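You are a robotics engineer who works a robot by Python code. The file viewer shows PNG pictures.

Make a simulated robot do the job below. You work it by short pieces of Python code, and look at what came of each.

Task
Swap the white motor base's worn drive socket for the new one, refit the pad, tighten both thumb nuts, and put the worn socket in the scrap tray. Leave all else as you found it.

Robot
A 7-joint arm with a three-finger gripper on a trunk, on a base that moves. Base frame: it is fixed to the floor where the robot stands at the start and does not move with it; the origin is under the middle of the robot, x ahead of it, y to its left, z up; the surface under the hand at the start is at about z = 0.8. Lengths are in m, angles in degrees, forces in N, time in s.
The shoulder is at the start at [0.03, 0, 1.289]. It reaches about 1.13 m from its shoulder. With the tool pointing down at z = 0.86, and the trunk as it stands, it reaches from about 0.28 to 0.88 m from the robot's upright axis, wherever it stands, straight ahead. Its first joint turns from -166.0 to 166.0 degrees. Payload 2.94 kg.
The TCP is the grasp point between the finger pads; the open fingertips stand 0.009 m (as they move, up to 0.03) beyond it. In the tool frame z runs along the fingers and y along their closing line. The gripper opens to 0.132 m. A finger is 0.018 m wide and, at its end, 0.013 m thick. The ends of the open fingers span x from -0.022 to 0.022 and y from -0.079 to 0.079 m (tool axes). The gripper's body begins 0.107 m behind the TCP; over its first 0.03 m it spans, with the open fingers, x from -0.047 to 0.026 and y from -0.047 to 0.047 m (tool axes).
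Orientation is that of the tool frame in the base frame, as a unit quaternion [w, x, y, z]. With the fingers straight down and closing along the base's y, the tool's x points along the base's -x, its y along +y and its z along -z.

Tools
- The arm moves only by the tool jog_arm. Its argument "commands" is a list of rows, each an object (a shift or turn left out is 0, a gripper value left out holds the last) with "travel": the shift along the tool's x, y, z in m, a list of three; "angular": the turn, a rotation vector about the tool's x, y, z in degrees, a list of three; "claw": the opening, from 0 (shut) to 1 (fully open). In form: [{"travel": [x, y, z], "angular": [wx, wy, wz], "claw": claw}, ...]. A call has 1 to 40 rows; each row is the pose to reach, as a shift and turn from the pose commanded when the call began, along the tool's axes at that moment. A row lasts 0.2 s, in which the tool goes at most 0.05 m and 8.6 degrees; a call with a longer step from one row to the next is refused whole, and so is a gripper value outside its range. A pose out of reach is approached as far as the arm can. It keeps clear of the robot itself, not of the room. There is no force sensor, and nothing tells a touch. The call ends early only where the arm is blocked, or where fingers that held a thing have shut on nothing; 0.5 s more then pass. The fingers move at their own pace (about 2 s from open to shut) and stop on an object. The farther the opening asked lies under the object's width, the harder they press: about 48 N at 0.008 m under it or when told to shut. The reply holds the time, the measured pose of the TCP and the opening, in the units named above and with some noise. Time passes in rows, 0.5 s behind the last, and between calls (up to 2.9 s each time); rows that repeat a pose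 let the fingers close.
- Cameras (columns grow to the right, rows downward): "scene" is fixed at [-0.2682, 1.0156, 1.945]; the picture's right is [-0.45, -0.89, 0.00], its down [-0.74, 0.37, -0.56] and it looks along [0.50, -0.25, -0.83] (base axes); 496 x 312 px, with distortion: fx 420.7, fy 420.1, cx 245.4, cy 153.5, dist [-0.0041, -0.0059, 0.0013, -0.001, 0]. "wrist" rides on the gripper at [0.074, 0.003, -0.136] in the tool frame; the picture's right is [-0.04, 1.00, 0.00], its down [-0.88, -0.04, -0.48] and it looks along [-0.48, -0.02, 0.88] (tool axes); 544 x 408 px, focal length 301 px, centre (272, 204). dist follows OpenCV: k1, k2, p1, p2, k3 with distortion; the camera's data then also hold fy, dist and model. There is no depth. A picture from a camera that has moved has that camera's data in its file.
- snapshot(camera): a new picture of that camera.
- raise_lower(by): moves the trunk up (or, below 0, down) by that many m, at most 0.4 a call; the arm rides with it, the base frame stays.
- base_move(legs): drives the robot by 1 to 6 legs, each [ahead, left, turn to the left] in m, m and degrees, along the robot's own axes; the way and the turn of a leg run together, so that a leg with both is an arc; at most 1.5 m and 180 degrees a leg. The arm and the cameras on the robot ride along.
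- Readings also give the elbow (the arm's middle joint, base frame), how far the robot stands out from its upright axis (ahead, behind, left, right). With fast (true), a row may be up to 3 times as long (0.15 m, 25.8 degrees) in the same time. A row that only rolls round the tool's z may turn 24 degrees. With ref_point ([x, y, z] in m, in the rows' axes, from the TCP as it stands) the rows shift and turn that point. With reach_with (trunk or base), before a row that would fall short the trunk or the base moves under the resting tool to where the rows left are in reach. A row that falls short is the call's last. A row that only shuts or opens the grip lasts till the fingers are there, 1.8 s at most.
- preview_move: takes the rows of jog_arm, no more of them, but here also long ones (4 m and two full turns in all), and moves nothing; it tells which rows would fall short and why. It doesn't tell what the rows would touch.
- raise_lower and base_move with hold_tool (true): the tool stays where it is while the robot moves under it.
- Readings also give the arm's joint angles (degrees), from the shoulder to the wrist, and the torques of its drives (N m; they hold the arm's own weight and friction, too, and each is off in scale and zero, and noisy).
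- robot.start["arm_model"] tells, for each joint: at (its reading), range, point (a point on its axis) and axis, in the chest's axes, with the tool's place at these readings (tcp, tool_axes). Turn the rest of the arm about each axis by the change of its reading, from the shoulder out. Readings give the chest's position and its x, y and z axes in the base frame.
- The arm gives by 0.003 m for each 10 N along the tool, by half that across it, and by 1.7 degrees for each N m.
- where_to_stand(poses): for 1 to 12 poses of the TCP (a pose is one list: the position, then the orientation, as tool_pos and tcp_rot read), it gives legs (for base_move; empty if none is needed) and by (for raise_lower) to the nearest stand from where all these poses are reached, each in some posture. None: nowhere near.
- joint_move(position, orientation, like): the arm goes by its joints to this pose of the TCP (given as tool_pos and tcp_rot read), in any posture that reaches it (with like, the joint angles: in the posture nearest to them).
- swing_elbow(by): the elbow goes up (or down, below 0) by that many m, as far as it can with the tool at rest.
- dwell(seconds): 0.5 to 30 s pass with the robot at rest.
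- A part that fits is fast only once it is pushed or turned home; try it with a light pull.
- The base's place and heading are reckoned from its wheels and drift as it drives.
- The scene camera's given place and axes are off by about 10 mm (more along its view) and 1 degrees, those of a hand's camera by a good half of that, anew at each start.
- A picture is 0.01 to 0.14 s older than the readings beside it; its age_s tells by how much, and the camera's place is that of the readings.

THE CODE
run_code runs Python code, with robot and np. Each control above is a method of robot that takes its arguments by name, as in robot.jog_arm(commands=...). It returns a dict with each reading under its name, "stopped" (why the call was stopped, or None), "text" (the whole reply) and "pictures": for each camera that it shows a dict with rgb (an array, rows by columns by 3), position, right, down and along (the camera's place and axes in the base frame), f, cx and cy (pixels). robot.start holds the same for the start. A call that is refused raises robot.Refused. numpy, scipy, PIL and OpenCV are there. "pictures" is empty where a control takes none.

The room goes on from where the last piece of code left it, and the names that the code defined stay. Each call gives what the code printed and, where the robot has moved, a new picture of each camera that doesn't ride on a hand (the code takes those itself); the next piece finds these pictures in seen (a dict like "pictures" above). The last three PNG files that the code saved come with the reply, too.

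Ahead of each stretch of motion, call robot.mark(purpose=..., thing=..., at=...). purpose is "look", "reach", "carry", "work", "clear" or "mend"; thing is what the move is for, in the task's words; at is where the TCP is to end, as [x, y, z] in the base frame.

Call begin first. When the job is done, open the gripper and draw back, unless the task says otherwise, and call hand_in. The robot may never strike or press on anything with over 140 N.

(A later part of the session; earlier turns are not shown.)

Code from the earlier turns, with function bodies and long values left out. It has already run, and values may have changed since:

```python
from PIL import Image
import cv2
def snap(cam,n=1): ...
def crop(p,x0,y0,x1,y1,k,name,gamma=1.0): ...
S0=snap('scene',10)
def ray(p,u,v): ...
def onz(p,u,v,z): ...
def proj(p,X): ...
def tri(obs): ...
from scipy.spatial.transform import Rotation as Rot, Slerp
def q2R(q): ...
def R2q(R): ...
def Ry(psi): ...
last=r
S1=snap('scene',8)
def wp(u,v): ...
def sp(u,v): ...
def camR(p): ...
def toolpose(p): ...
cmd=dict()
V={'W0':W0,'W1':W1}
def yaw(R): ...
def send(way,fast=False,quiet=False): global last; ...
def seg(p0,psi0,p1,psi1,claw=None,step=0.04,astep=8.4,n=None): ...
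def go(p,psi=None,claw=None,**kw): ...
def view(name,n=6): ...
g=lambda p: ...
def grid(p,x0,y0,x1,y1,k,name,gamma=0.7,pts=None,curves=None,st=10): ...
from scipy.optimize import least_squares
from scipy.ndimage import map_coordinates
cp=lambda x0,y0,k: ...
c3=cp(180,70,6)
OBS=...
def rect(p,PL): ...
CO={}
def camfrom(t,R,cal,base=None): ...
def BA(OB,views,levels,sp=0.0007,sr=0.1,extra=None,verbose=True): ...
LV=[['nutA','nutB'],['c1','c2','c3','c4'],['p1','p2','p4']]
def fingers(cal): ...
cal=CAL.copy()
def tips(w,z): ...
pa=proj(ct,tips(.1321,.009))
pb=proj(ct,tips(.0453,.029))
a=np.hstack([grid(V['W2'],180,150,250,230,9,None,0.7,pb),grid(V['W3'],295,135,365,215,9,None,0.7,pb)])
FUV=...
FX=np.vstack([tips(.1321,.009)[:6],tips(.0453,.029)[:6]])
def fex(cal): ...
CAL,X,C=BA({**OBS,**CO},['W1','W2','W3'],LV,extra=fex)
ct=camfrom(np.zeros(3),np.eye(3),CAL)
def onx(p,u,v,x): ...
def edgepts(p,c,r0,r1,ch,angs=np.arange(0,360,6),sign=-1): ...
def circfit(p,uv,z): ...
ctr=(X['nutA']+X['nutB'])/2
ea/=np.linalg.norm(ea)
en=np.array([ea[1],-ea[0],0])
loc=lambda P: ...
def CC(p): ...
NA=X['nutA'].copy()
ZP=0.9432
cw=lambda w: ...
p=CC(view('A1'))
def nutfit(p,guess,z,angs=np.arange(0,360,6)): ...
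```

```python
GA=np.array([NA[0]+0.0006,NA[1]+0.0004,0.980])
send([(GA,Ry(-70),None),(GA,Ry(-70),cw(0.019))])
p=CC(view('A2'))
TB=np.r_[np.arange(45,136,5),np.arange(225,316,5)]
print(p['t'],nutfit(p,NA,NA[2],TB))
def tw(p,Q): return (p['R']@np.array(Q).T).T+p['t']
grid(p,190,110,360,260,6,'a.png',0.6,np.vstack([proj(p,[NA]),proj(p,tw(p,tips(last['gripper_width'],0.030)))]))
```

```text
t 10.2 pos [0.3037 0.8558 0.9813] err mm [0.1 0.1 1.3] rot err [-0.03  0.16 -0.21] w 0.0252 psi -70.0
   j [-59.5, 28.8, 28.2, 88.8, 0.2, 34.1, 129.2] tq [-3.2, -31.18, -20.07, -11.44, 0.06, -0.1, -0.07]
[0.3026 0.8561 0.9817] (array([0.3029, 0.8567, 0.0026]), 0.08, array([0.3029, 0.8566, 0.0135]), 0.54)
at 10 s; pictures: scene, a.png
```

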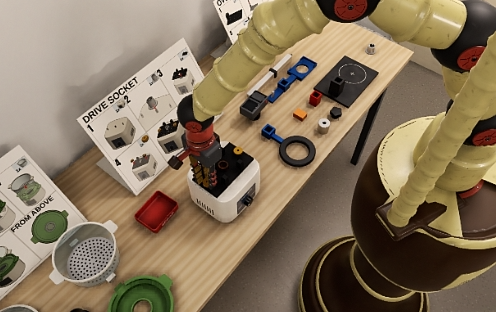

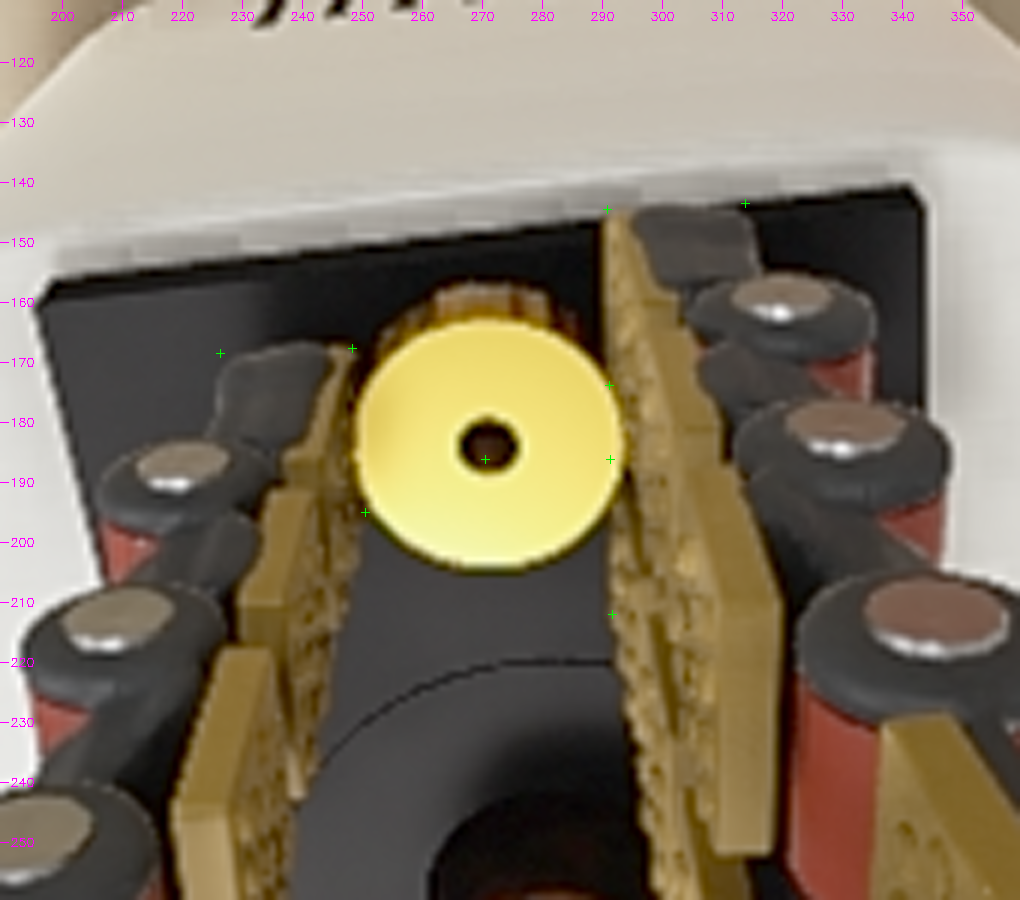

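```python
def roll(psi0,psi1,p0,p1=None,claw=None,astep=23.5,lead=()):
    p1=p0 if p1 is None else p1; s=np.sign(psi1-psi0); A=[psi0+s*a for a in lead]; a0=A[-1] if A else psi0
    n=int(np.ceil(abs(psi1-a0)/astep)); A+=[a0+(psi1-a0)*k/n for k in range(1,n+1)]
    return [(np.array(p0)+(np.array(p1)-p0)*(a-psi0)/(psi1-psi0),Ry(a),claw) for a in A]
robot.mark(purpose='work',thing='thumb nut',at=list(GA+[0,0,0.001]))
try: send(roll(-70,118,GA,GA+[0,0,0.001],lead=(8,24)))
except robot.Refused as e:
    print('refused',e); send(roll(-70,118,GA,lead=(8,24)))
p=CC(view('A3')); print(p['t'],nutfit(p,NA,NA[2],TB))
grid(p,100,0,444,300,3,'a.png',0.6,proj(p,[NA,X['c3'],X['c4'],X['p2'],X['p4']]))
S=snap('scene',6); crop(S,150,100,280,230,7,'c.png',0.7)
```

```text
t 12.5 pos [0.3038 0.8566 0.9819] err mm [0.2 0.9 0.9] rot err [-0.04  0.16  0.25] w 0.0252 psi 118.0
   j [-59.6, 28.1, 29.3, 88.0, -0.1, 34.3, -58.8] tq [-3.4, -31.56, -19.95, -10.42, 0.05, 0.57, -0.16]
[0.3026 0.8563 0.9816] (array([0.3025, 0.8556, 0.0027]), 0.08, array([0.3026, 0.8553, 0.0132]), 0.08)
at 12 s; pictures: scene, a.png, c.png
```

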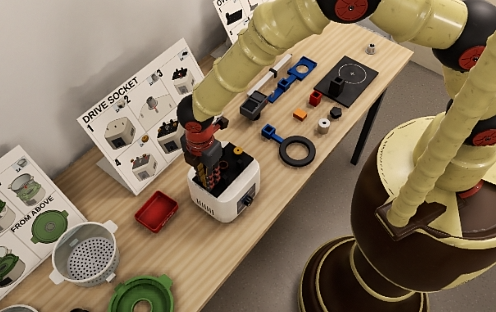

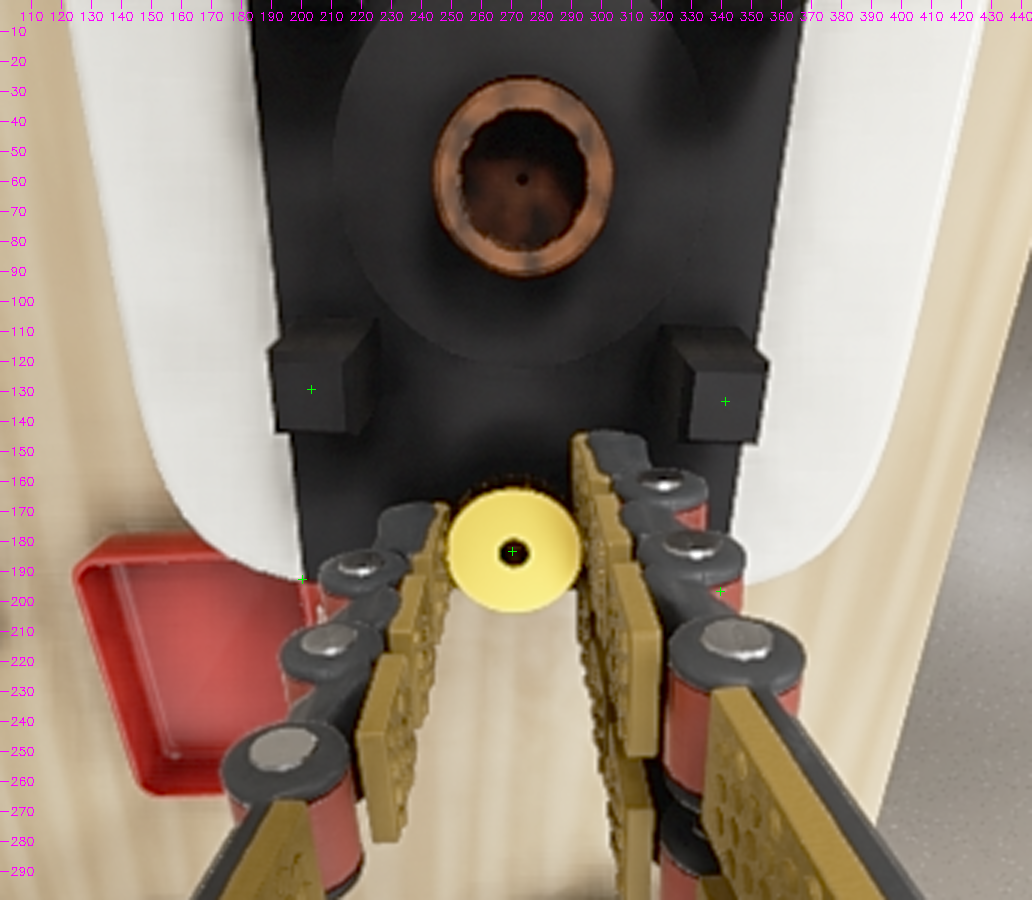

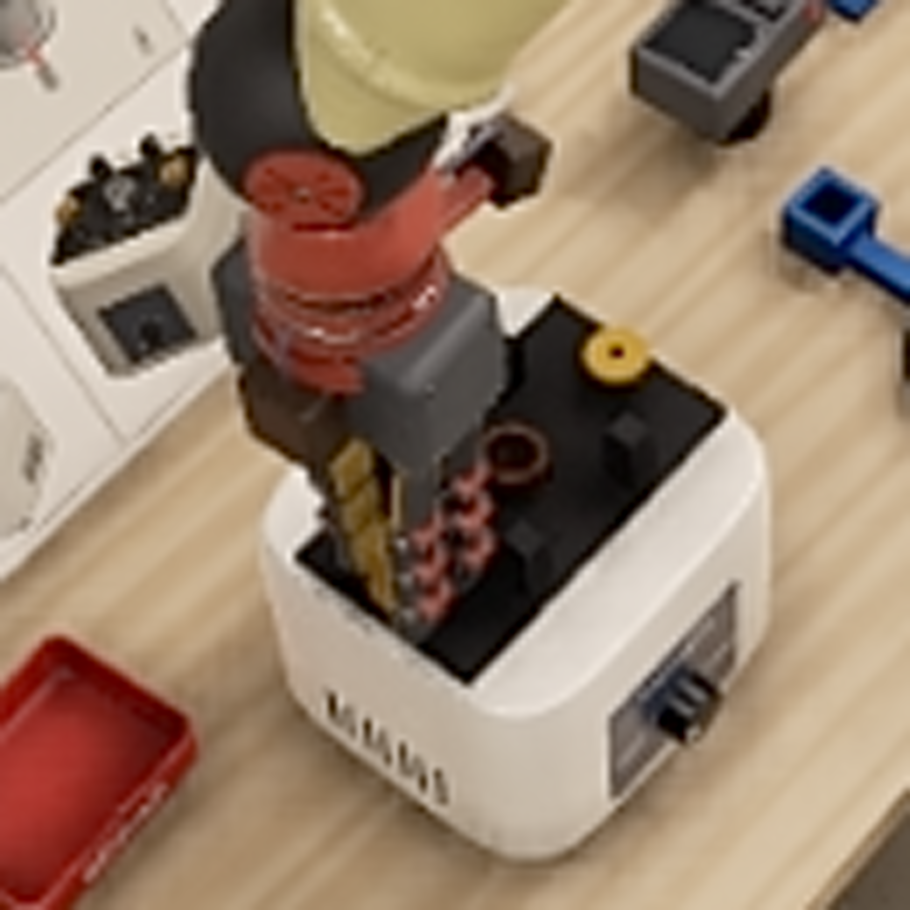

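```python
PADC=np.r_[np.mean([X[k][:2] for k in('c1','c2','c3','c4')],0),ZP]; PADYAW=24.15; PT=0.006
def padR(a): 
    a=np.radians(a); return np.array([[np.cos(a),-np.sin(a),0],[np.sin(a),np.cos(a),0],[0,0,1]])   # x: across (en), y: along (ea)
def padedges(p,c,R,rng=3.0,hx=0.045,hy=0.080,bright=110):
    Y=p['f32'].mean(2); sat=p['f32'].max(2)-p['f32'].min(2); out=[]
    cl=R.T@(p['position']-c); rr=np.arange(-rng,rng+.01,0.1)
    for n,hn,ht in[((1,0),hx,hy),((-1,0),hx,hy),((0,1),hy,hx),((0,-1),hy,hx)]:
        n=np.array([*n,0.]);t=np.array([-n[1],n[0],0]); z=-PT if cl@n>hn else 0
        for s in np.arange(-ht+0.003,ht-0.002,0.002):
            Q=n*hn+t*s+[0,0,z]; a,b,o=proj(p,c+np.array([Q,Q+t*1e-3,Q+n*1e-3])@R.T); d=(b-a)/np.linalg.norm(b-a); m=np.array([d[1],-d[0]]); m*=np.sign(m@(o-a))
            if not(4<a[0]<540 and 4<a[1]<380): continue
            v=map_coordinates(Y,[a[1]+rr*m[1],a[0]+rr*m[0]],order=1); i=np.gradient(v).argmax(); e=a+rr[i]*m
            sm=lambda I,k:map_coordinates(I,[[e[1]+k*m[1]],[e[0]+k*m[0]]],order=1)[0]
            lo,hi=sm(Y,-2.5),sm(Y,2.5)
            if lo<65 and sm(sat,-2.5)<14 and hi>bright:
                r2=np.arange(-1.5,1.51,.05); v=map_coordinates(Y,[e[1]+r2*m[1],e[0]+r2*m[0]],order=1); e=e+m*r2[np.abs(v-(lo+hi)/2).argmin()]
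                out.append((Q,e,m))
    return out
def padfit(p,c=None,R=None,sr=0.1,sz=0.003,extra=(),rngs=(4,2),**kw):
    c=PADC.copy() if c is None else np.array(c,float); R=padR(PADYAW) if R is None else R; x=np.zeros(6)
    for rng in rngs:
        E=padedges(p,c+x[:3],Rot.from_rotvec(x[3:]).as_matrix()@R,rng,**kw)
        for Q,uv in extra: E+=[(np.array(Q),np.array(uv),np.array([1.,0]))]*6+[(np.array(Q),np.array(uv),np.array([0,1.]))]*6
        Q,e,m=[np.array(z) for z in zip(*E)]
        f=lambda x:np.r_[((proj(p,c+x[:3]+Q@(Rot.from_rotvec(x[3:]).as_matrix()@R).T)-e)*m).sum(1)/0.4,x[:2]/0.004,x[2]/sz,x[3:5]/np.radians(sr),x[5]/0.1]
        s=least_squares(f,x,loss='cauchy',x_scale=1e-3); x=s.x
    sd=np.sqrt(np.diag(np.linalg.inv(s.jac.T@s.jac)))
    return c+x[:3],Rot.from_rotvec(x[3:]).as_matrix()@R,dict(d=np.round(x[:3]*1e3,2),rot=np.round(np.degrees(x[3:]),2),sd=np.round(sd[:3]*1e3,2),n=len(E),rms=round(float(np.median(np.abs(s.fun[:-6]))*.4),2))
def nutz(p,xy,z0):
    x=nutfit(p,xy,z0)[0]; P=np.array([x[0],x[1],z0]); d=P-p['position']; s=(np.array(xy[:2])-p['position'][:2])@d[:2]/(d[:2]@d[:2]); return p['position']+s*d
for k in('W2','W3','A1','A2','A3'):
    p=CC(V[k]); ex=[]
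    if k=='A3': ex=[([0,0,0.0197],(274,59.7))]
    c,R,i=padfit(p,extra=ex); d=c-PADC; print(k,i,'tool',p['t']-d,'nut',nutz(p,NA+d,NA[2]+d[2])-d)
p=CC(V['A3'])
for uv in[(329,146.5),(214.5,143.5)]:
    Q=p['R'].T@(onz(p,*uv,0.9727)-p['t']); print(Q,np.hypot(*Q[:2]))
a=np.hstack([grid(CC(V[k]),235,135,345,215,6,None,0.6) for k in('A2','A3')]); Image.fromarray(a).save('a.png')
```

```text
W2 {'d': array([ 0.38, -0.77,  2.92]), 'rot': array([0.63, 0.01, 0.05]), 'sd': array([0.05, 0.06, 0.21]), 'n': 168, 'rms': 0.1} tool [0.297  0.7915 1.0917] nut [0.303  0.8553 0.9568]
W3 {'d': array([-0.25,  1.01,  1.02]), 'rot': array([ 0.02,  0.56, -0.15]), 'sd': array([0.04, 0.06, 0.19]), 'n': 171, 'rms': 0.07} tool [0.299  0.8506 1.045 ] nut [0.3031 0.8553 0.9586]
A1 {'d': array([-0.06,  0.72,  2.26]), 'rot': array([ 0.02, -0.01,  0.02]), 'sd': array([0.07, 0.1 , 0.24]), 'n': 87, 'rms': 0.1} tool [0.3025 0.8533 0.9957] nut [0.3029 0.8553 0.9587]
A2 {'d': array([-0.32,  2.64,  1.35]), 'rot': array([0.06, 0.01, 0.05]), 'sd': array([0.06, 0.09, 0.16]), 'n': 83, 'rms': 0.09} tool [0.3029 0.8535 0.9803] nut [0.3028 0.8552 0.9587]
A3 {'d': array([0.28, 0.04, 1.15]), 'rot': array([ 0.  , -0.15,  0.39]), 'sd': array([0.04, 0.08, 0.12]), 'n': 90, 'rms': 0.1} tool [0.3024 0.8562 0.9804] nut [0.3025 0.855  0.9575]
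[0.0265 0.0306 0.0089] 0.040478012192096964
[ 0.0304 -0.0261  0.0089] 0.04003360139471159
at 12 s; pictures: a.png
```

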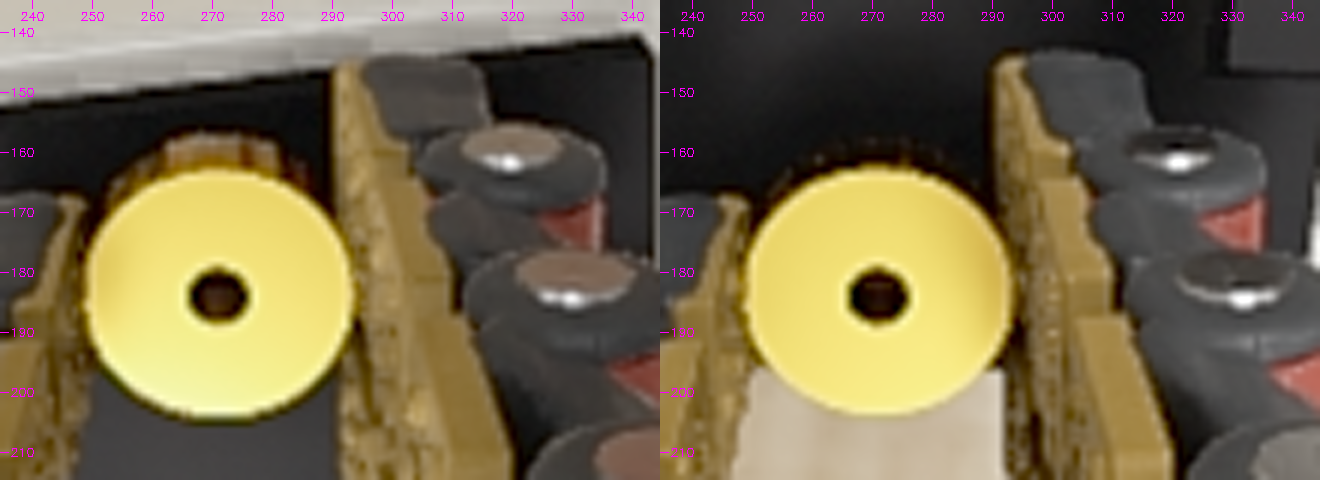

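```python
send(roll(118,226,cmd['p'],GA+[-0.0003,-0.0003,0.003]))
def rep(name,xy,zn,img='a.png',**kw):
    p=CC(view(name))
    try:
        c,R,i=padfit(p,**kw); d=c-PADC; print(name,i,'tool',p['t']-d,'raw',p['t'],'nut',nutz(p,xy+d,zn+d[2])-d)
    except Exception as e: print('fit',e)
    x=nutfit(p,xy,zn)[0]; print('   hole px',proj(p,[x[0],x[1],zn])[0])
    if img: grid(p,140,40,404,280,4,img,0.6)
    return p
p=rep('A4',NA,NA[2]+0.001)
```

```text
t 13.9 pos [0.3034 0.8561 0.9823] err mm [ 0.1  0.7 -0.7] rot err [-0.11 -0.04  0.05] w 0.0252 psi 226.0
   j [-59.6, 27.6, 30.0, 87.9, 0.0, 34.3, -166.8] tq [-3.42, -33.94, -20.66, -10.1, 0.18, 0.83, -0.21]
A4 {'d': array([1.65, 0.93, 0.89]), 'rot': array([0.03, 0.64, 0.24]), 'sd': array([0.05, 0.09, 0.13]), 'n': 104, 'rms': 0.09} tool [0.3011 0.8544 0.9814] raw [0.3027 0.8553 0.9822] nut [0.3028 0.8555 0.9603]
   hole px [270.9082 183.7981]
at 14 s; pictures: scene, a.png
```

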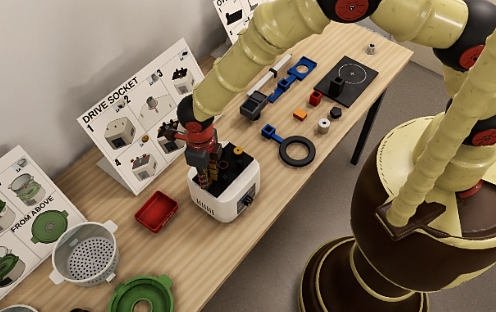

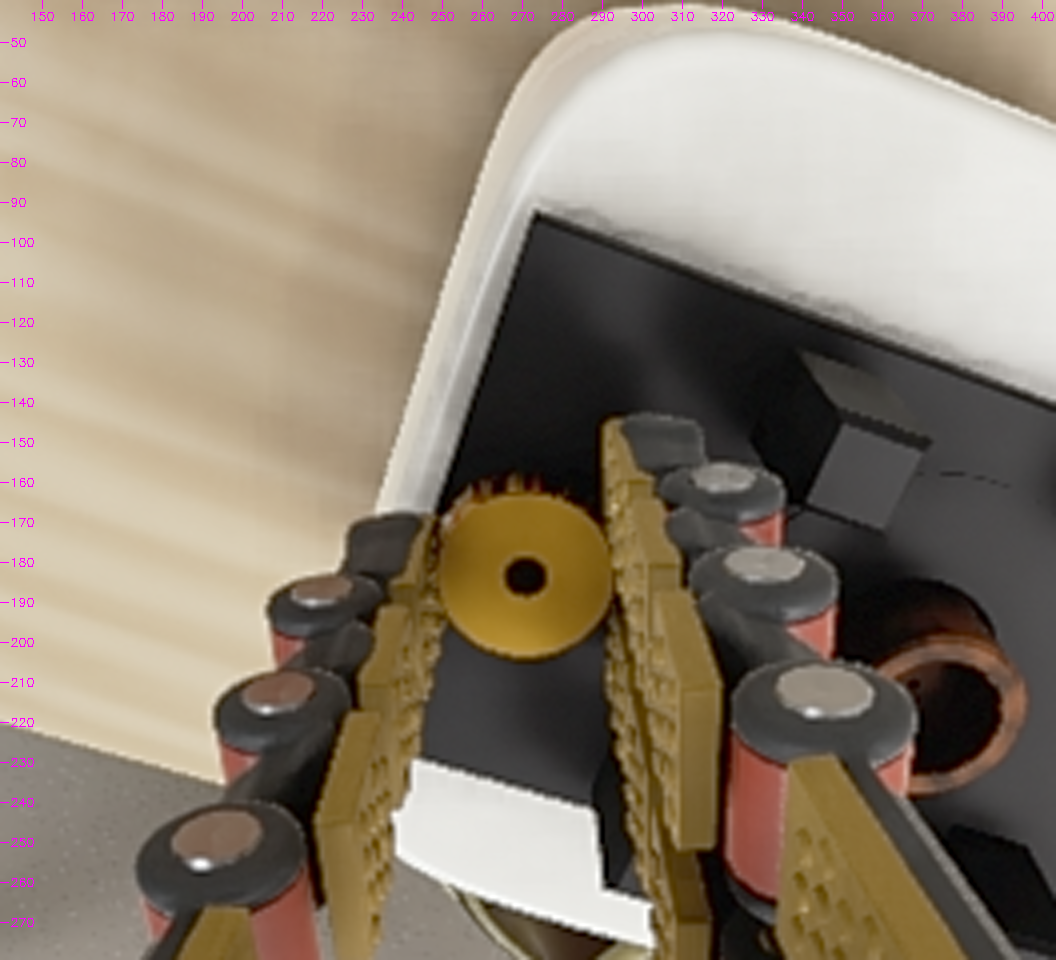

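```python
def stroke(G,psi_a,psi_b,dz,lift=0.007,wo=0.033,wc=0.019,lead=()):
    """open, wind back to psi_a, grip at G, turn to psi_b rising by dz"""
    G=np.array(G,float); p0=cmd['p'].copy(); s0=cmd['psi']; up=G+[0,0,lift]
    w=[(p0,Ry(s0),cw(wo)),(up,Ry(s0),None)]+roll(s0,psi_a,up)+[(G,Ry(psi_a),None)]
    r=send(w)
    if r['stopped']: return r
    return send([(G,Ry(psi_a),cw(wc))]+roll(psi_a,psi_b,G,G+[0,0,dz],lead=lead))
GA=np.array([0.3033,0.8554,0.9815])
stroke(GA,-108,226,0.0035)
p=rep('A5',NA,NA[2]+0.003)
```

```text
t 18.5 pos [0.3032 0.8551 0.9816] err mm [-0.1 -0.3  0.1] rot err [-0.04  0.25  0.02] w 0.0326 psi -108.0
   j [-59.4, 27.3, 30.9, 86.9, 0.4, 34.7, 166.8] tq [-1.73, -31.61, -20.12, -11.38, -0.25, 0.0, -0.18]
t 22.8 pos [0.3039 0.8561 0.9822] err mm [ 0.6  0.7 -2.8] rot err [0.12 0.3  0.41] w 0.0253 psi 226.0
   j [-59.5, 26.2, 32.4, 86.2, 0.3, 34.8, -167.5] tq [-0.52, -34.33, -22.18, -10.99, -0.37, 1.03, 0.0]
A5 {'d': array([3.42, 1.01, 0.34]), 'rot': array([-0.03,  0.67,  0.94]), 'sd': array([0.04, 0.07, 0.12]), 'n': 118, 'rms': 0.08} tool [0.3004 0.8546 0.9825] raw [0.3038 0.8556 0.9828] nut [0.3026 0.8557 0.9626]
   hole px [271.4897 184.1557]
at 23 s; pictures: scene, a.png
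```

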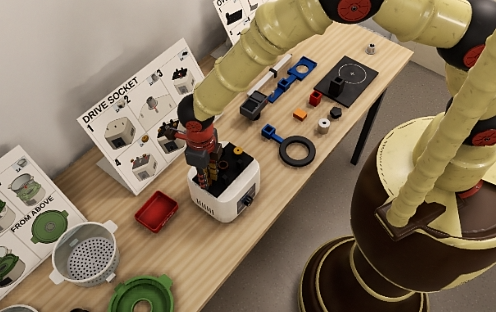

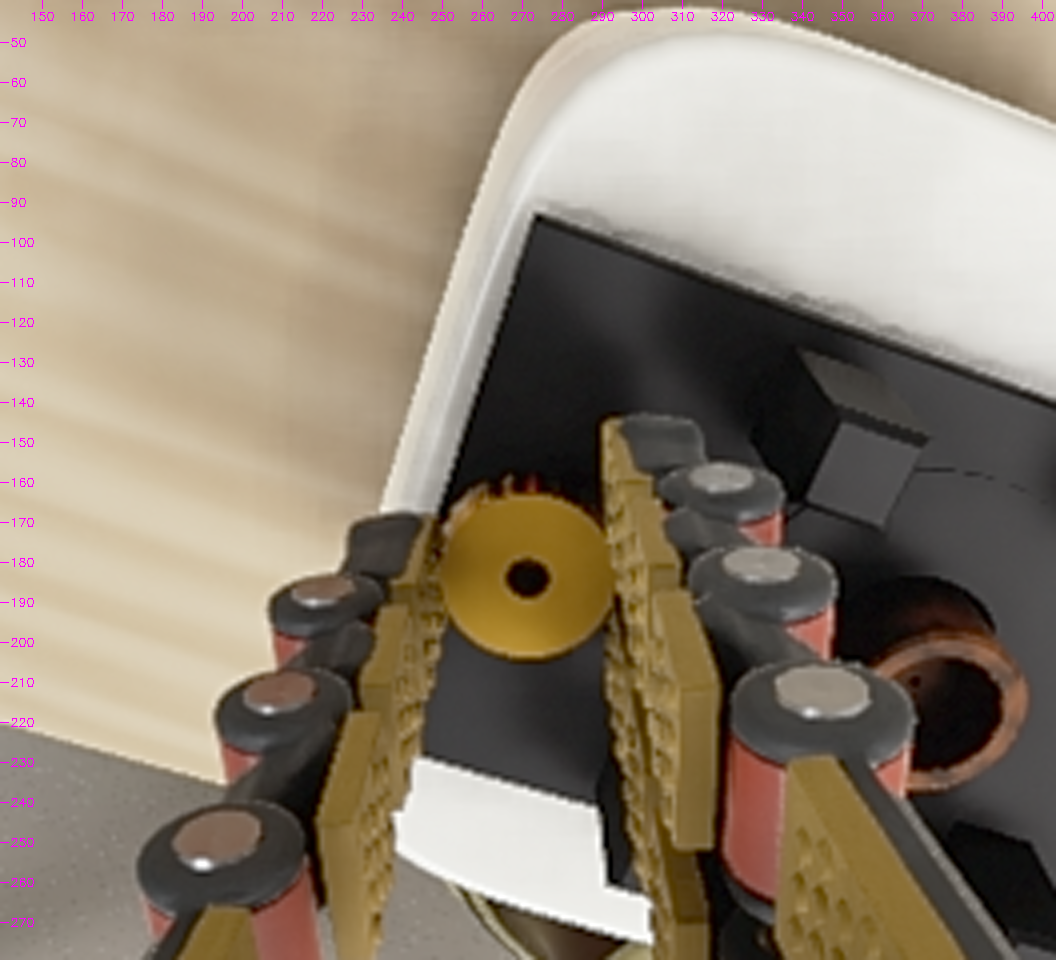

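```python
def shift(a,b,c,hw=9):
    A=g(a);B=g(b);x,y=map(int,c); T=A[y-hw:y+hw+1,x-hw:x+hw+1]; M=np.array([[1,0,x-hw],[0,1,y-hw]],np.float32)
    try: cc,M=cv2.findTransformECC(T,B,M,cv2.MOTION_TRANSLATION,(3,100,1e-6),None,1)
    except Exception: return None
    return np.round(M[:,2]-[x-hw,y-hw],2),round(cc,3)
def basecheck():
    S=snap('scene',8)
    for n,c in dict(vent=(205,207),dial=(247,201),cornerfront=(216,197),cornerB=(253,159),tray=(157,228)).items(): print(n,shift(S0,S,c,7),end='; ')
    print(); return S
S=basecheck()
for c in[(273,93),(285,50),(360,160),(375,210),(245,235),(170,227)]: print(c,shift(V['A4'],V['A5'],c,12))
```

```text
vent (array([0.01, 0.  ]), 0.999); dial (array([-0.01, -0.08]), 0.983); cornerfront (array([-0.08,  0.02]), 0.998); cornerB (array([-0.  , -0.04]), 0.996); tray (array([0.13, 0.01]), 0.982); 
(273, 93) (array([0.26, 0.53]), 0.997)
(285, 50) (array([0.45, 0.84]), 0.995)
(360, 160) (array([-0.43, -0.75]), 0.973)
(375, 210) (array([-0.35, -0.79]), 0.967)
(245, 235) (array([ 0.33, -0.49]), 0.991)
(170, 227) (array([-0.26, -0.  ]), 0.998)
at 23 s; pictures: none, as the robot has not moved
```

```python
GA=np.array([0.3033,0.8554,0.9828])
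stroke(GA,-108,226,0.004)
p=rep('A6',NA,NA[2]+0.0045)
for c in[(273,93),(285,50),(360,160),(375,210),(245,235)]: print(c,shift(V['A5'],V['A6'],c,12))
```

```text
t 27.6 pos [0.3022 0.8554 0.9832] err mm [-1.1  0.   0.4] rot err [-0.11  0.35  0.02] w 0.0331 psi -108.0
   j [-59.5, 26.2, 32.8, 85.8, 0.5, 35.2, 166.6] tq [-0.85, -31.45, -20.24, -11.42, -0.32, -0.01, -0.21]
t 32.0 pos [0.3036 0.8558 0.9835] err mm [ 0.3  0.4 -3.3] rot err [ 0.15 -0.06  0.52] w 0.0253 psi 226.0
   j [-59.7, 25.3, 33.8, 85.5, -0.2, 34.9, -166.9] tq [-3.33, -34.02, -21.39, -10.09, -0.03, 1.16, -0.1]
A6 {'d': array([1.56, 0.25, 1.  ]), 'rot': array([-0.01,  0.7 ,  0.32]), 'sd': array([0.05, 0.07, 0.12]), 'n': 119, 'rms': 0.08} tool [0.3008 0.8547 0.9839] raw [0.3023 0.8549 0.9849] nut [0.3028 0.8555 0.9624]
   hole px [271.491  183.6034]
(273, 93) (array([ 0.5 , -0.65]), 0.996)
(285, 50) (array([-0.04,  0.06]), 0.999)
(360, 160) (array([-0.25, -0.49]), 0.969)
(375, 210) (array([-0.32, -0.31]), 0.89)
(245, 235) (array([ 0.19, -0.9 ]), 0.991)
at 32 s; pictures: scene, a.png
```

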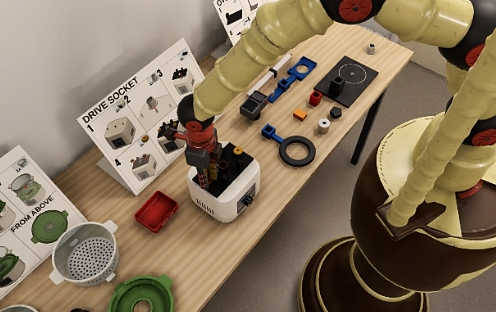

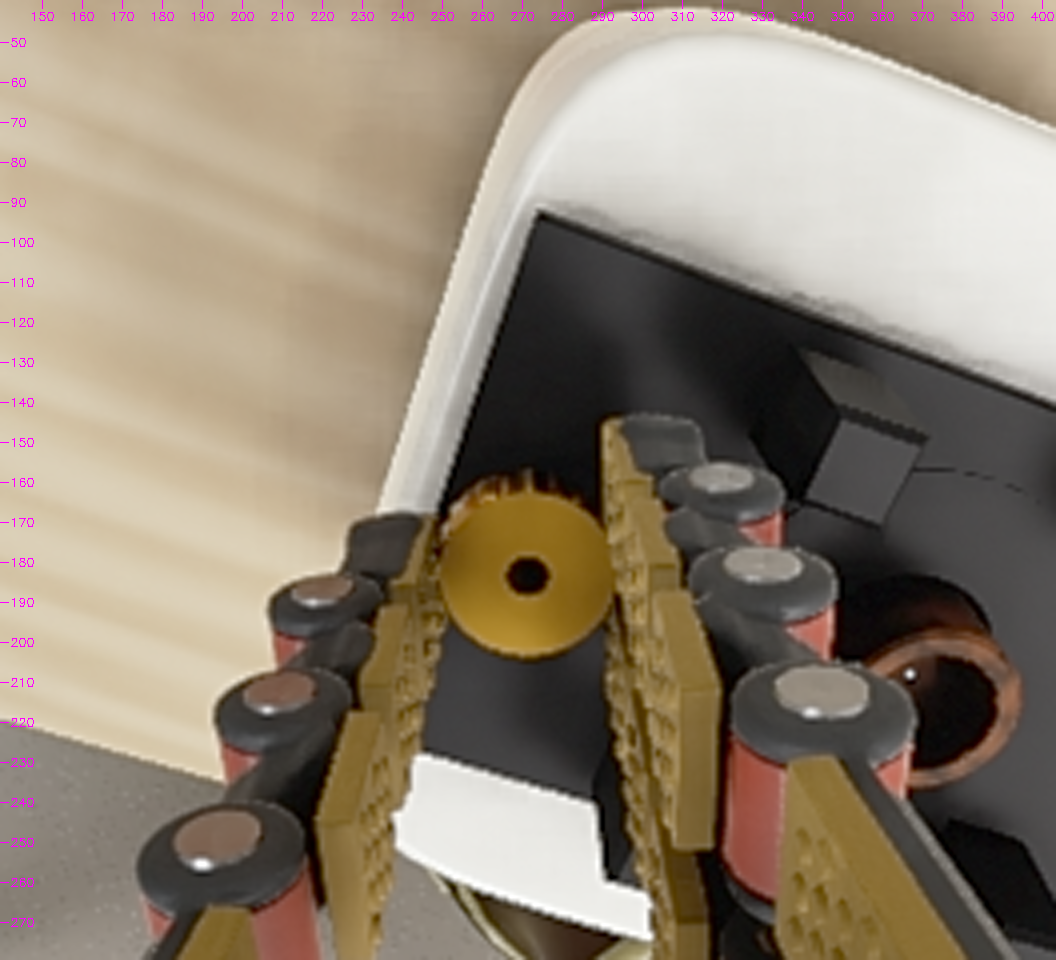

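```python
def toolz(name):
    p=CC(view(name)); c,R,i=padfit(p); d=c-PADC; t=p['t']-d; x=nutfit(p,p['t'],p['t'][2]-0.022)[0]
    print(name,i,'tool',t,'raw',p['t'],'cmd',cmd['p'],'hole px',proj(p,[x[0],x[1],p['t'][2]-0.022])[0]); return p,t
z=0.9840; nA=3
for k in range(2):
    r=stroke([0.3033,0.8554,z],-108,226,0.004); nA+=1
    p,t=toolz('A%d'%(nA+3))
    if r['stopped'] or t[2]>cmd['p'][2]-0.0018: break
    z=t[2]+0.0001
grid(p,140,40,404,280,4,'a.png',0.6);
```

```text
t 36.6 pos [0.3037 0.8546 0.9839] err mm [ 0.4 -0.8 -0.1] rot err [ 0.05  0.32 -0.07] w 0.0334 psi -108.0
   j [-59.4, 25.4, 33.9, 85.0, 0.5, 35.2, 166.8] tq [-0.66, -31.62, -20.99, -11.38, -0.29, 0.0, -0.16]
t 40.9 pos [0.3037 0.8563 0.9856] err mm [ 0.4  0.9 -2.4] rot err [0.   0.   0.26] w 0.0252 psi 226.0
   j [-59.6, 24.7, 34.6, 84.8, -0.1, 35.4, -166.8] tq [-2.69, -35.12, -21.96, -11.65, 0.04, 1.09, -0.14]
A7 {'d': array([2.38, 0.1 , 0.54]), 'rot': array([-0.  ,  0.51,  0.65]), 'sd': array([0.05, 0.07, 0.12]), 'n': 116, 'rms': 0.08} tool [0.3009 0.8547 0.9851] raw [0.3033 0.8548 0.9856] cmd [0.3033 0.8554 0.988 ] hole px [270.9208 183.8459]
t 45.5 pos [0.3032 0.8555 0.9852] err mm [-0.1  0.1 -0. ] rot err [0.05 0.32 0.02] w 0.0323 psi -108.0
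   j [-59.4, 25.0, 34.4, 84.7, 0.6, 35.6, 166.5] tq [-1.17, -31.41, -20.29, -11.31, -0.39, -0.03, -0.18]
t 50.0 pos [0.3035 0.8551 0.989 ] err mm [ 0.2 -0.3 -0.2] rot err [0.23 0.35 0.01] w 0.0257 psi 226.0
   j [-59.5, 24.3, 35.0, 84.5, 0.6, 35.7, -167.2] tq [-1.9, -31.65, -20.84, -12.06, -0.34, 0.01, -0.12]
A8 {'d': array([ 2.27, -0.19,  1.  ]), 'rot': array([0.01, 0.59, 0.11]), 'sd': array([0.05, 0.07, 0.13]), 'n': 118, 'rms': 0.1} tool [0.3013 0.8544 0.9889] raw [0.3036 0.8542 0.9899] cmd [0.3033 0.8554 0.9892] hole px [271.1453 181.7336]
at 50 s; pictures: scene, a.png
```

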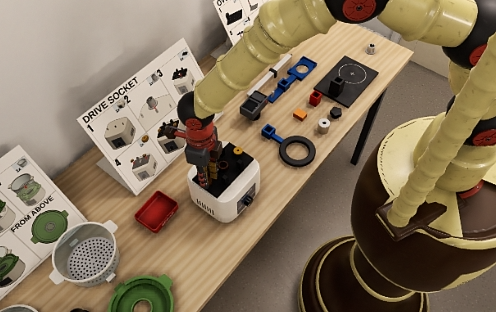

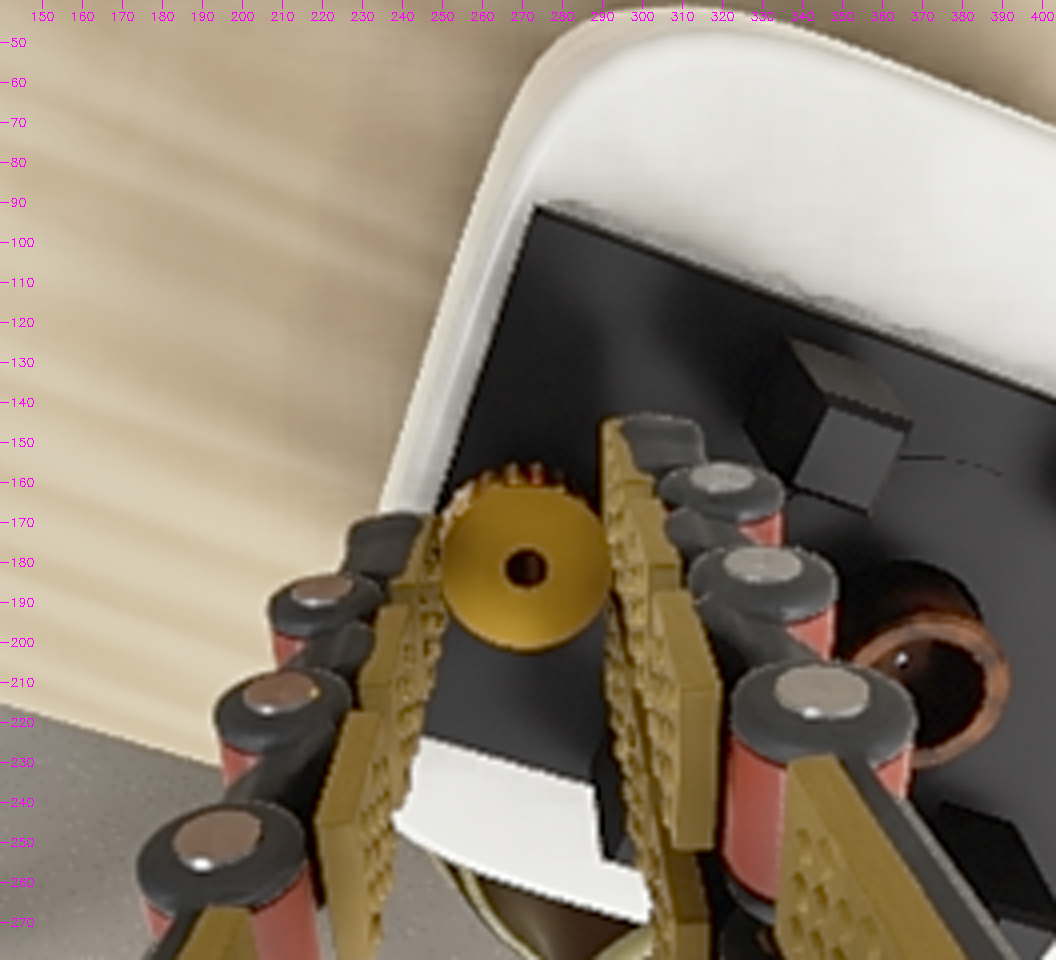

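```python
M0=np.r_[ctr[:2],0]
def an(a,n,z): return M0+a*ea+n*en+[0,0,z]
# calibrate the scene camera on known points
SP=[(X['nutA'],sp(323,514)),(X['nutB'],sp(631,204)),(X['sock'],sp(482,349)),(X['c1'],sp(792,283)),(X['c2'],sp(545,119)),(X['c3'],sp(418,670)),(X['c4'],sp(168,492)),(X['blue'],(S0,804/3-.33,387/3-.33)),
 (X['dial'],(S0,70+712/7-.43,30+822/7-.43)),(X['fa'],(S0,70+865/7-.43,30+611/7-.43)),(X['fc'],(S0,70+917/7-.43,30+565/7-.43))]
def scam(x):
    R=Rot.from_rotvec(x[3:]).as_matrix()@camR(S0); return dict(position=S0['position']+x[:3],right=R[:,0],down=R[:,1],along=R[:,2])
s=least_squares(lambda x:np.r_[((proj({**S0,**scam(x)},[a for a,b in SP])-[b[1:] for a,b in SP])/0.4).ravel(),x[:3]/0.012,x[3:]/0.017],np.zeros(6),x_scale=1e-2)
print(s.x,s.fun.round(1)); SC=scam(s.x)
S={**snap('scene',6),**SC}
aa,nn_=np.meshgrid(np.arange(0.6,-0.3,-0.001),np.arange(0.3,-0.25,-0.001))
PLt=M0+aa[...,None]*ea+nn_[...,None]*en+[0,0,0.8]
im=np.ascontiguousarray(rect({**S1,**SC},PLt))
for a in range(-2,6): cv2.line(im,(600-a*100,0),(600-a*100,550),(0,0,255),1); cv2.putText(im,str(a/10),(602-a*100,12),0,0.4,(0,0,255))
for n in range(-2,3): cv2.line(im,(0,300-n*100),(900,300-n*100),(0,0,255),1); cv2.putText(im,str(n/10),(2,298-n*100),0,0.4,(0,0,255))
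Image.fromarray(im).save('b.png')
# table height by the wood grain
def ncc_z(pa,pb,a0,a1,n0,n1,zs=np.arange(0.785,0.815,0.001)):
    aa,nn_=np.meshgrid(np.arange(a0,a1,0.001),np.arange(n0,n1,0.001)); o=[]
    for z in zs:
        P=M0+aa[...,None]*ea+nn_[...,None]*en+[0,0,z]; I=[]
        for p in(pa,pb):
            i=rect(p,P).astype(np.float32).mean(2); I.append((cv2.GaussianBlur(i,(0,0),1)-cv2.GaussianBlur(i,(0,0),6)).ravel())
        o.append(np.corrcoef(*I)[0,1])
    o=np.array(o); return round(zs[np.nanargmax(o)],4),round(np.nanmax(o),3),round(np.nanmin(o),3)
print(ncc_z(C['W1'],C['W3'],-0.12,0.03,0.16,0.2),ncc_z(C['W2'],C['W3'],-0.08,0.06,0.15,0.2),ncc_z(C['W1'],C['W3'],0.12,0.17,-0.12,0.0))
a=np.hstack([grid(CC(V[k]),235,140,305,215,8,None,0.6) for k in('A7','A8')]); Image.fromarray(a).save('a.png')
print('new socket',onz({**S1,**SC},345+355/14-.46,20+432/14-.46,0.803))
```

```text
[ 0.0074  0.0047 -0.0005  0.0058  0.0011 -0.0064] [ 0.3  0.3  0.   0.2 -0.1 -0.5 -1.6  0.  -0.1  0.9  0.1 -0.2  0.9 -0.7
  1.7 -0.1 -0.7 -0.1 -0.3  0.2 -0.2 -0.1  0.6  0.4 -0.   0.3  0.1 -0.4]
(np.float64(0.801), np.float64(0.947), np.float64(0.378)) (np.float64(0.814), np.float64(0.406), np.float64(0.184)) (np.float64(0.801), np.float64(0.165), np.float64(0.007))
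new socket [0.6423 0.0171 0.803 ]
at 50 s; pictures: b.png, a.png
```

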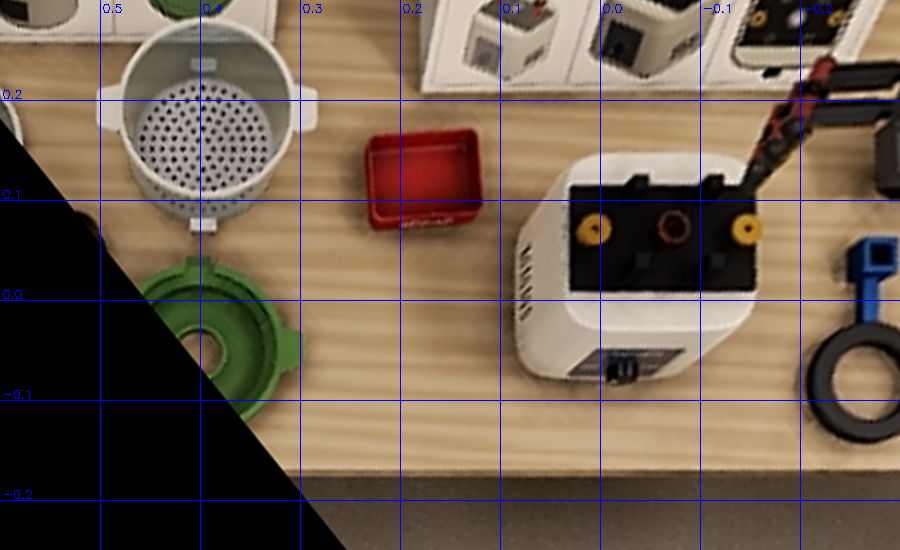

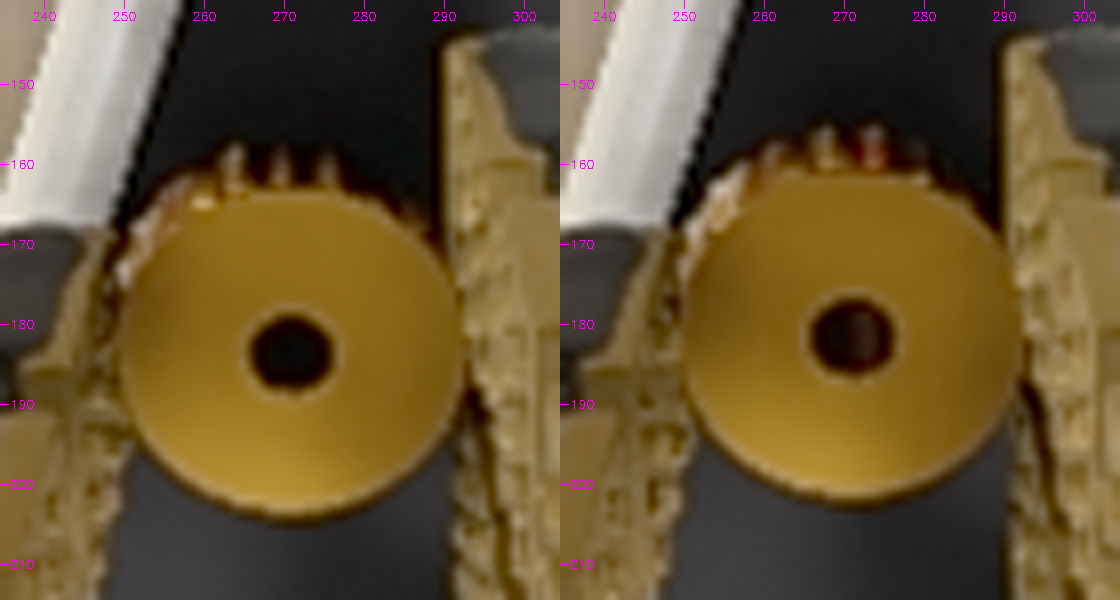

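```python
def path(wps,step=0.042,astep=20,smooth=2,rad=0.04):
    """wps: (pos,psi[,claw]) after the present pose; corners rounded, even pace"""
    P=[np.r_[cmd['p'],cmd['psi']]]+[np.r_[w[0],w[1]] for w in wps]; sc=np.array([1/step]*3+[1/astep])
    D=[P[0]]
    for i in range(1,len(P)-1):
        la=np.linalg.norm((P[i]-P[i-1])[:3]);lb=np.linalg.norm((P[i+1]-P[i])[:3])
        a=P[i]+(P[i-1]-P[i])*min(0.45,rad/max(la,1e-6));b=P[i]+(P[i+1]-P[i])*min(0.45,rad/max(lb,1e-6))
        D+=[(1-t)**2*a+2*t*(1-t)*P[i]+t*t*b for t in np.linspace(0,1,12)]
    D=np.array(D+[P[-1]]); d=np.diff(D,axis=0)*sc; L=np.r_[0,np.cumsum(np.maximum(np.linalg.norm(d[:,:3],axis=1),np.abs(d[:,3])))]
    n=max(2,int(np.ceil(L[-1]+1))); w=np.ones(n); w[0]=w[-1]=0.5; s=np.cumsum(w)/w.sum()*L[-1]
    Q=np.c_[[np.interp(s,L,D[:,j]) for j in range(4)]].T
    return [(q[:3],Ry(q[3]),None) for q in Q]
def withclaw(w,c,start=0): return [(p,R,c if i>=start else k) for i,(p,R,k) in enumerate(w)]
TA=an(0.245,0.015,0); TBp=an(0.175,0.015,0); up=lambda P,z:np.r_[P[:2],z]
robot.mark(purpose='carry',thing='thumb nut',at=list(up(TA,0.840)))
wps=[(up(cmd['p'],1.02),226),(an(0.235,0.015,1.0),100),(up(TA,0.858),24)]
try: send(path(wps))
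except robot.Refused as e: print('refused',e)
p=CC(view('TA1')); grid(p,0,0,544,408,2,'a.png',0.8,st=50)
x=nutfit(p,p['t'],p['t'][2]-0.024); print(proj(p,[x[0][0],x[0][1],p['t'][2]-0.024]),p['t'])
```

```text
refused row 2 steps farther than a row can; nothing moved
[[271.1466 181.7289]] [0.3036 0.8542 0.9899]
at 50 s; pictures: scene, a.png
```

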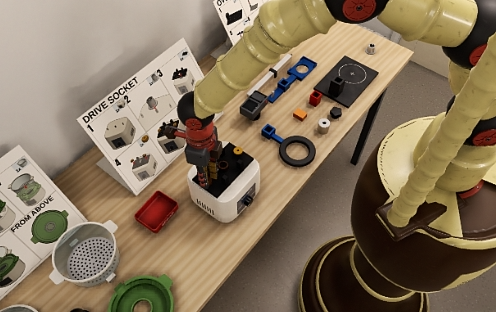

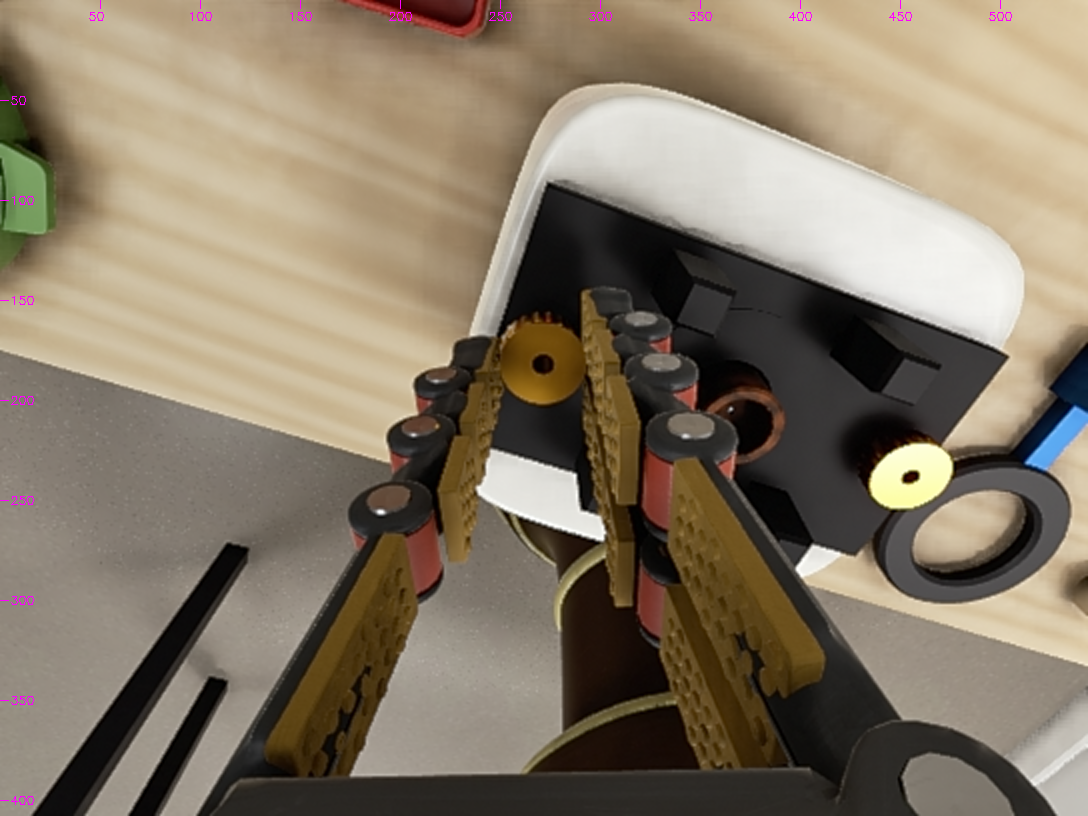

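```python
wps=[(up(cmd['p'],1.035),226),(an(0.235,0.015,1.0),100),(up(TA,0.858),24)]
send(path(wps,astep=17,step=0.036),fast=True)
p=CC(view('TA1')); grid(p,0,0,544,408,2,'a.png',0.8,st=50)
x=nutfit(p,p['t'],p['t'][2]-0.024); print(proj(p,[x[0][0],x[0][1],p['t'][2]-0.024]),p['t'])
```

```text
t 51.4 pos [0.2838 0.9147 1.023 ] err mm [  40.7 -110.5  165. ] rot err [  0.28   0.22 154.05] w 0.0157 psi 24.0
   j [-63.9, 27.4, 30.9, 78.6, 0.2, 42.9, -114.5] tq [-0.8, -31.94, -21.5, -13.33, -0.18, -0.03, -0.16]
STOPPED stopped in row 5: the held thing left the tool; the commanded pose is now the measured one time_s: 51.4
tool_pos: [0.2838, 0.9147, 1.023]
tcp_rot: [0.001, 1.0, -0.017, -0.002]
gripper_width: 0.0157
joint angles: [-63.9, 27.4, 30.9, 78.6, 0.2, 42.9, -114.5]
joint torques: [-0.8, -31.94, -21.5, -13.33, -0.18, -0.03, -0.16]
elbow: [0.1443, 0.6288, 1.5703]
joints allow a turn about the tool's z of: [280.0, -50.0]
trunk travel left (down, up): [-0.352, 0.188]
robot x, y, heading: [-0.0276, 0.343, -0.3]
stands out: [0.405, 0.27, 0.635, 0.27]
chest position: [-0.0255, 0.3544, 1.2877]
chest axes: [[1.0, -0.0052, -0.0026], [0.0052, 1.0, -0.0052], [0.0027, 0.0052, 1.0]]
stopped in row 5: the held thing left the tool; the commanded pose is now the measured one
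[[267.6958 191.4189]] [0.2812 0.9158 1.0215]
at 52 s; pictures: scene, a.png
```

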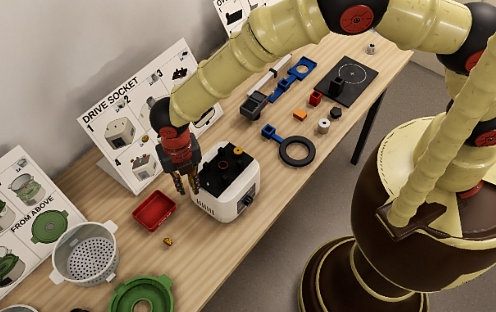

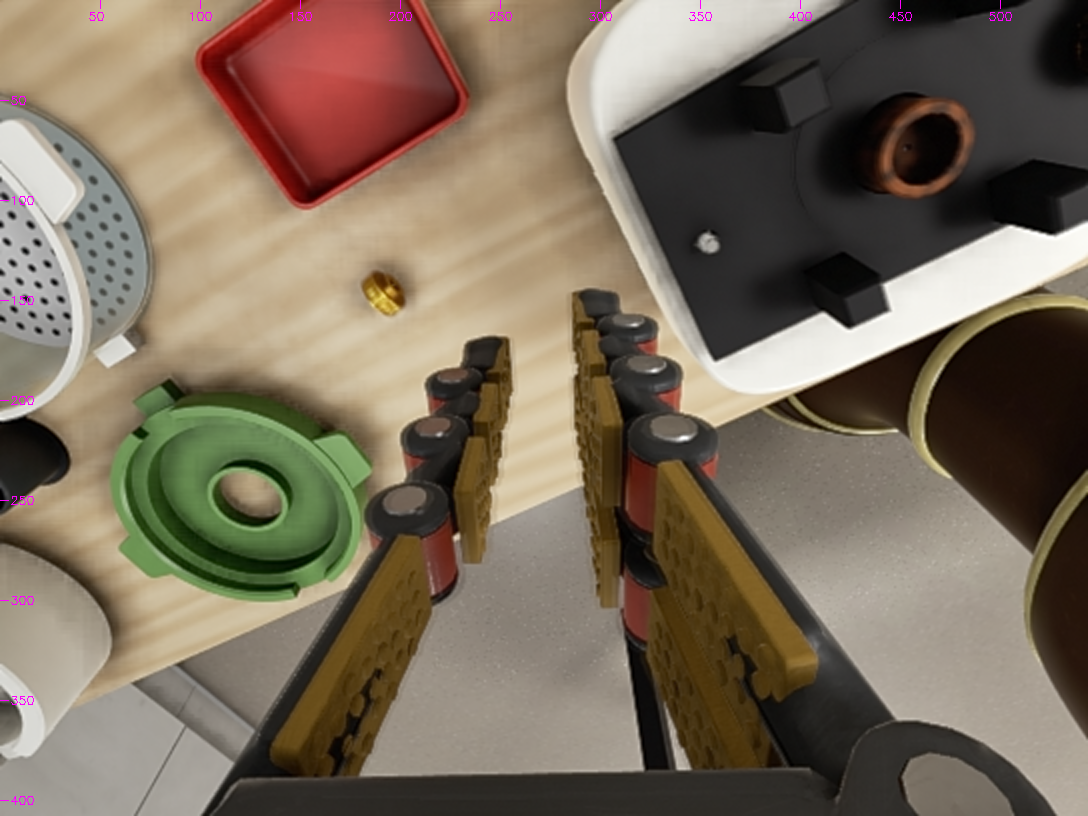

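```python
def resync(r=None):
    r=r or last; cmd['p']=np.array(r['tool_pos']); cmd['R']=q2R(r['tcp_rot']); j=r['joint angles']; y=yaw(cmd['R']); e=-j[0]-j[6]; cmd['psi']=e+(y-e+180)%360-180
resync(); print(cmd)
p=CC(view('D1')); S={**snap('scene',6),**SC}
print(p['t'],yaw(p['R']))
grid(p,0,0,544,408,2,'a.png',0.8,st=50)
a=np.hstack([grid(V['TA1'],165,120,220,175,10,None,0.8),grid(p,165,120,220,175,10,None,0.8)]); Image.fromarray(a).save('b.png')
grid(S,130,190,230,290,8,'c.png',0.8);
```

```text
{'p': array([0.2838, 0.9147, 1.023 ]), 'R': array([[ 0.9994, -0.034 , -0.004 ],
       [-0.034 , -0.9994, -0.0019],
       [-0.004 ,  0.0021, -1.    ]]), 'claw': 0.14383043149129449, 'psi': 178.05189630082077}
[0.2812 0.9158 1.0215] 178.05116913715142
at 52 s; pictures: a.png, b.png, c.png
```

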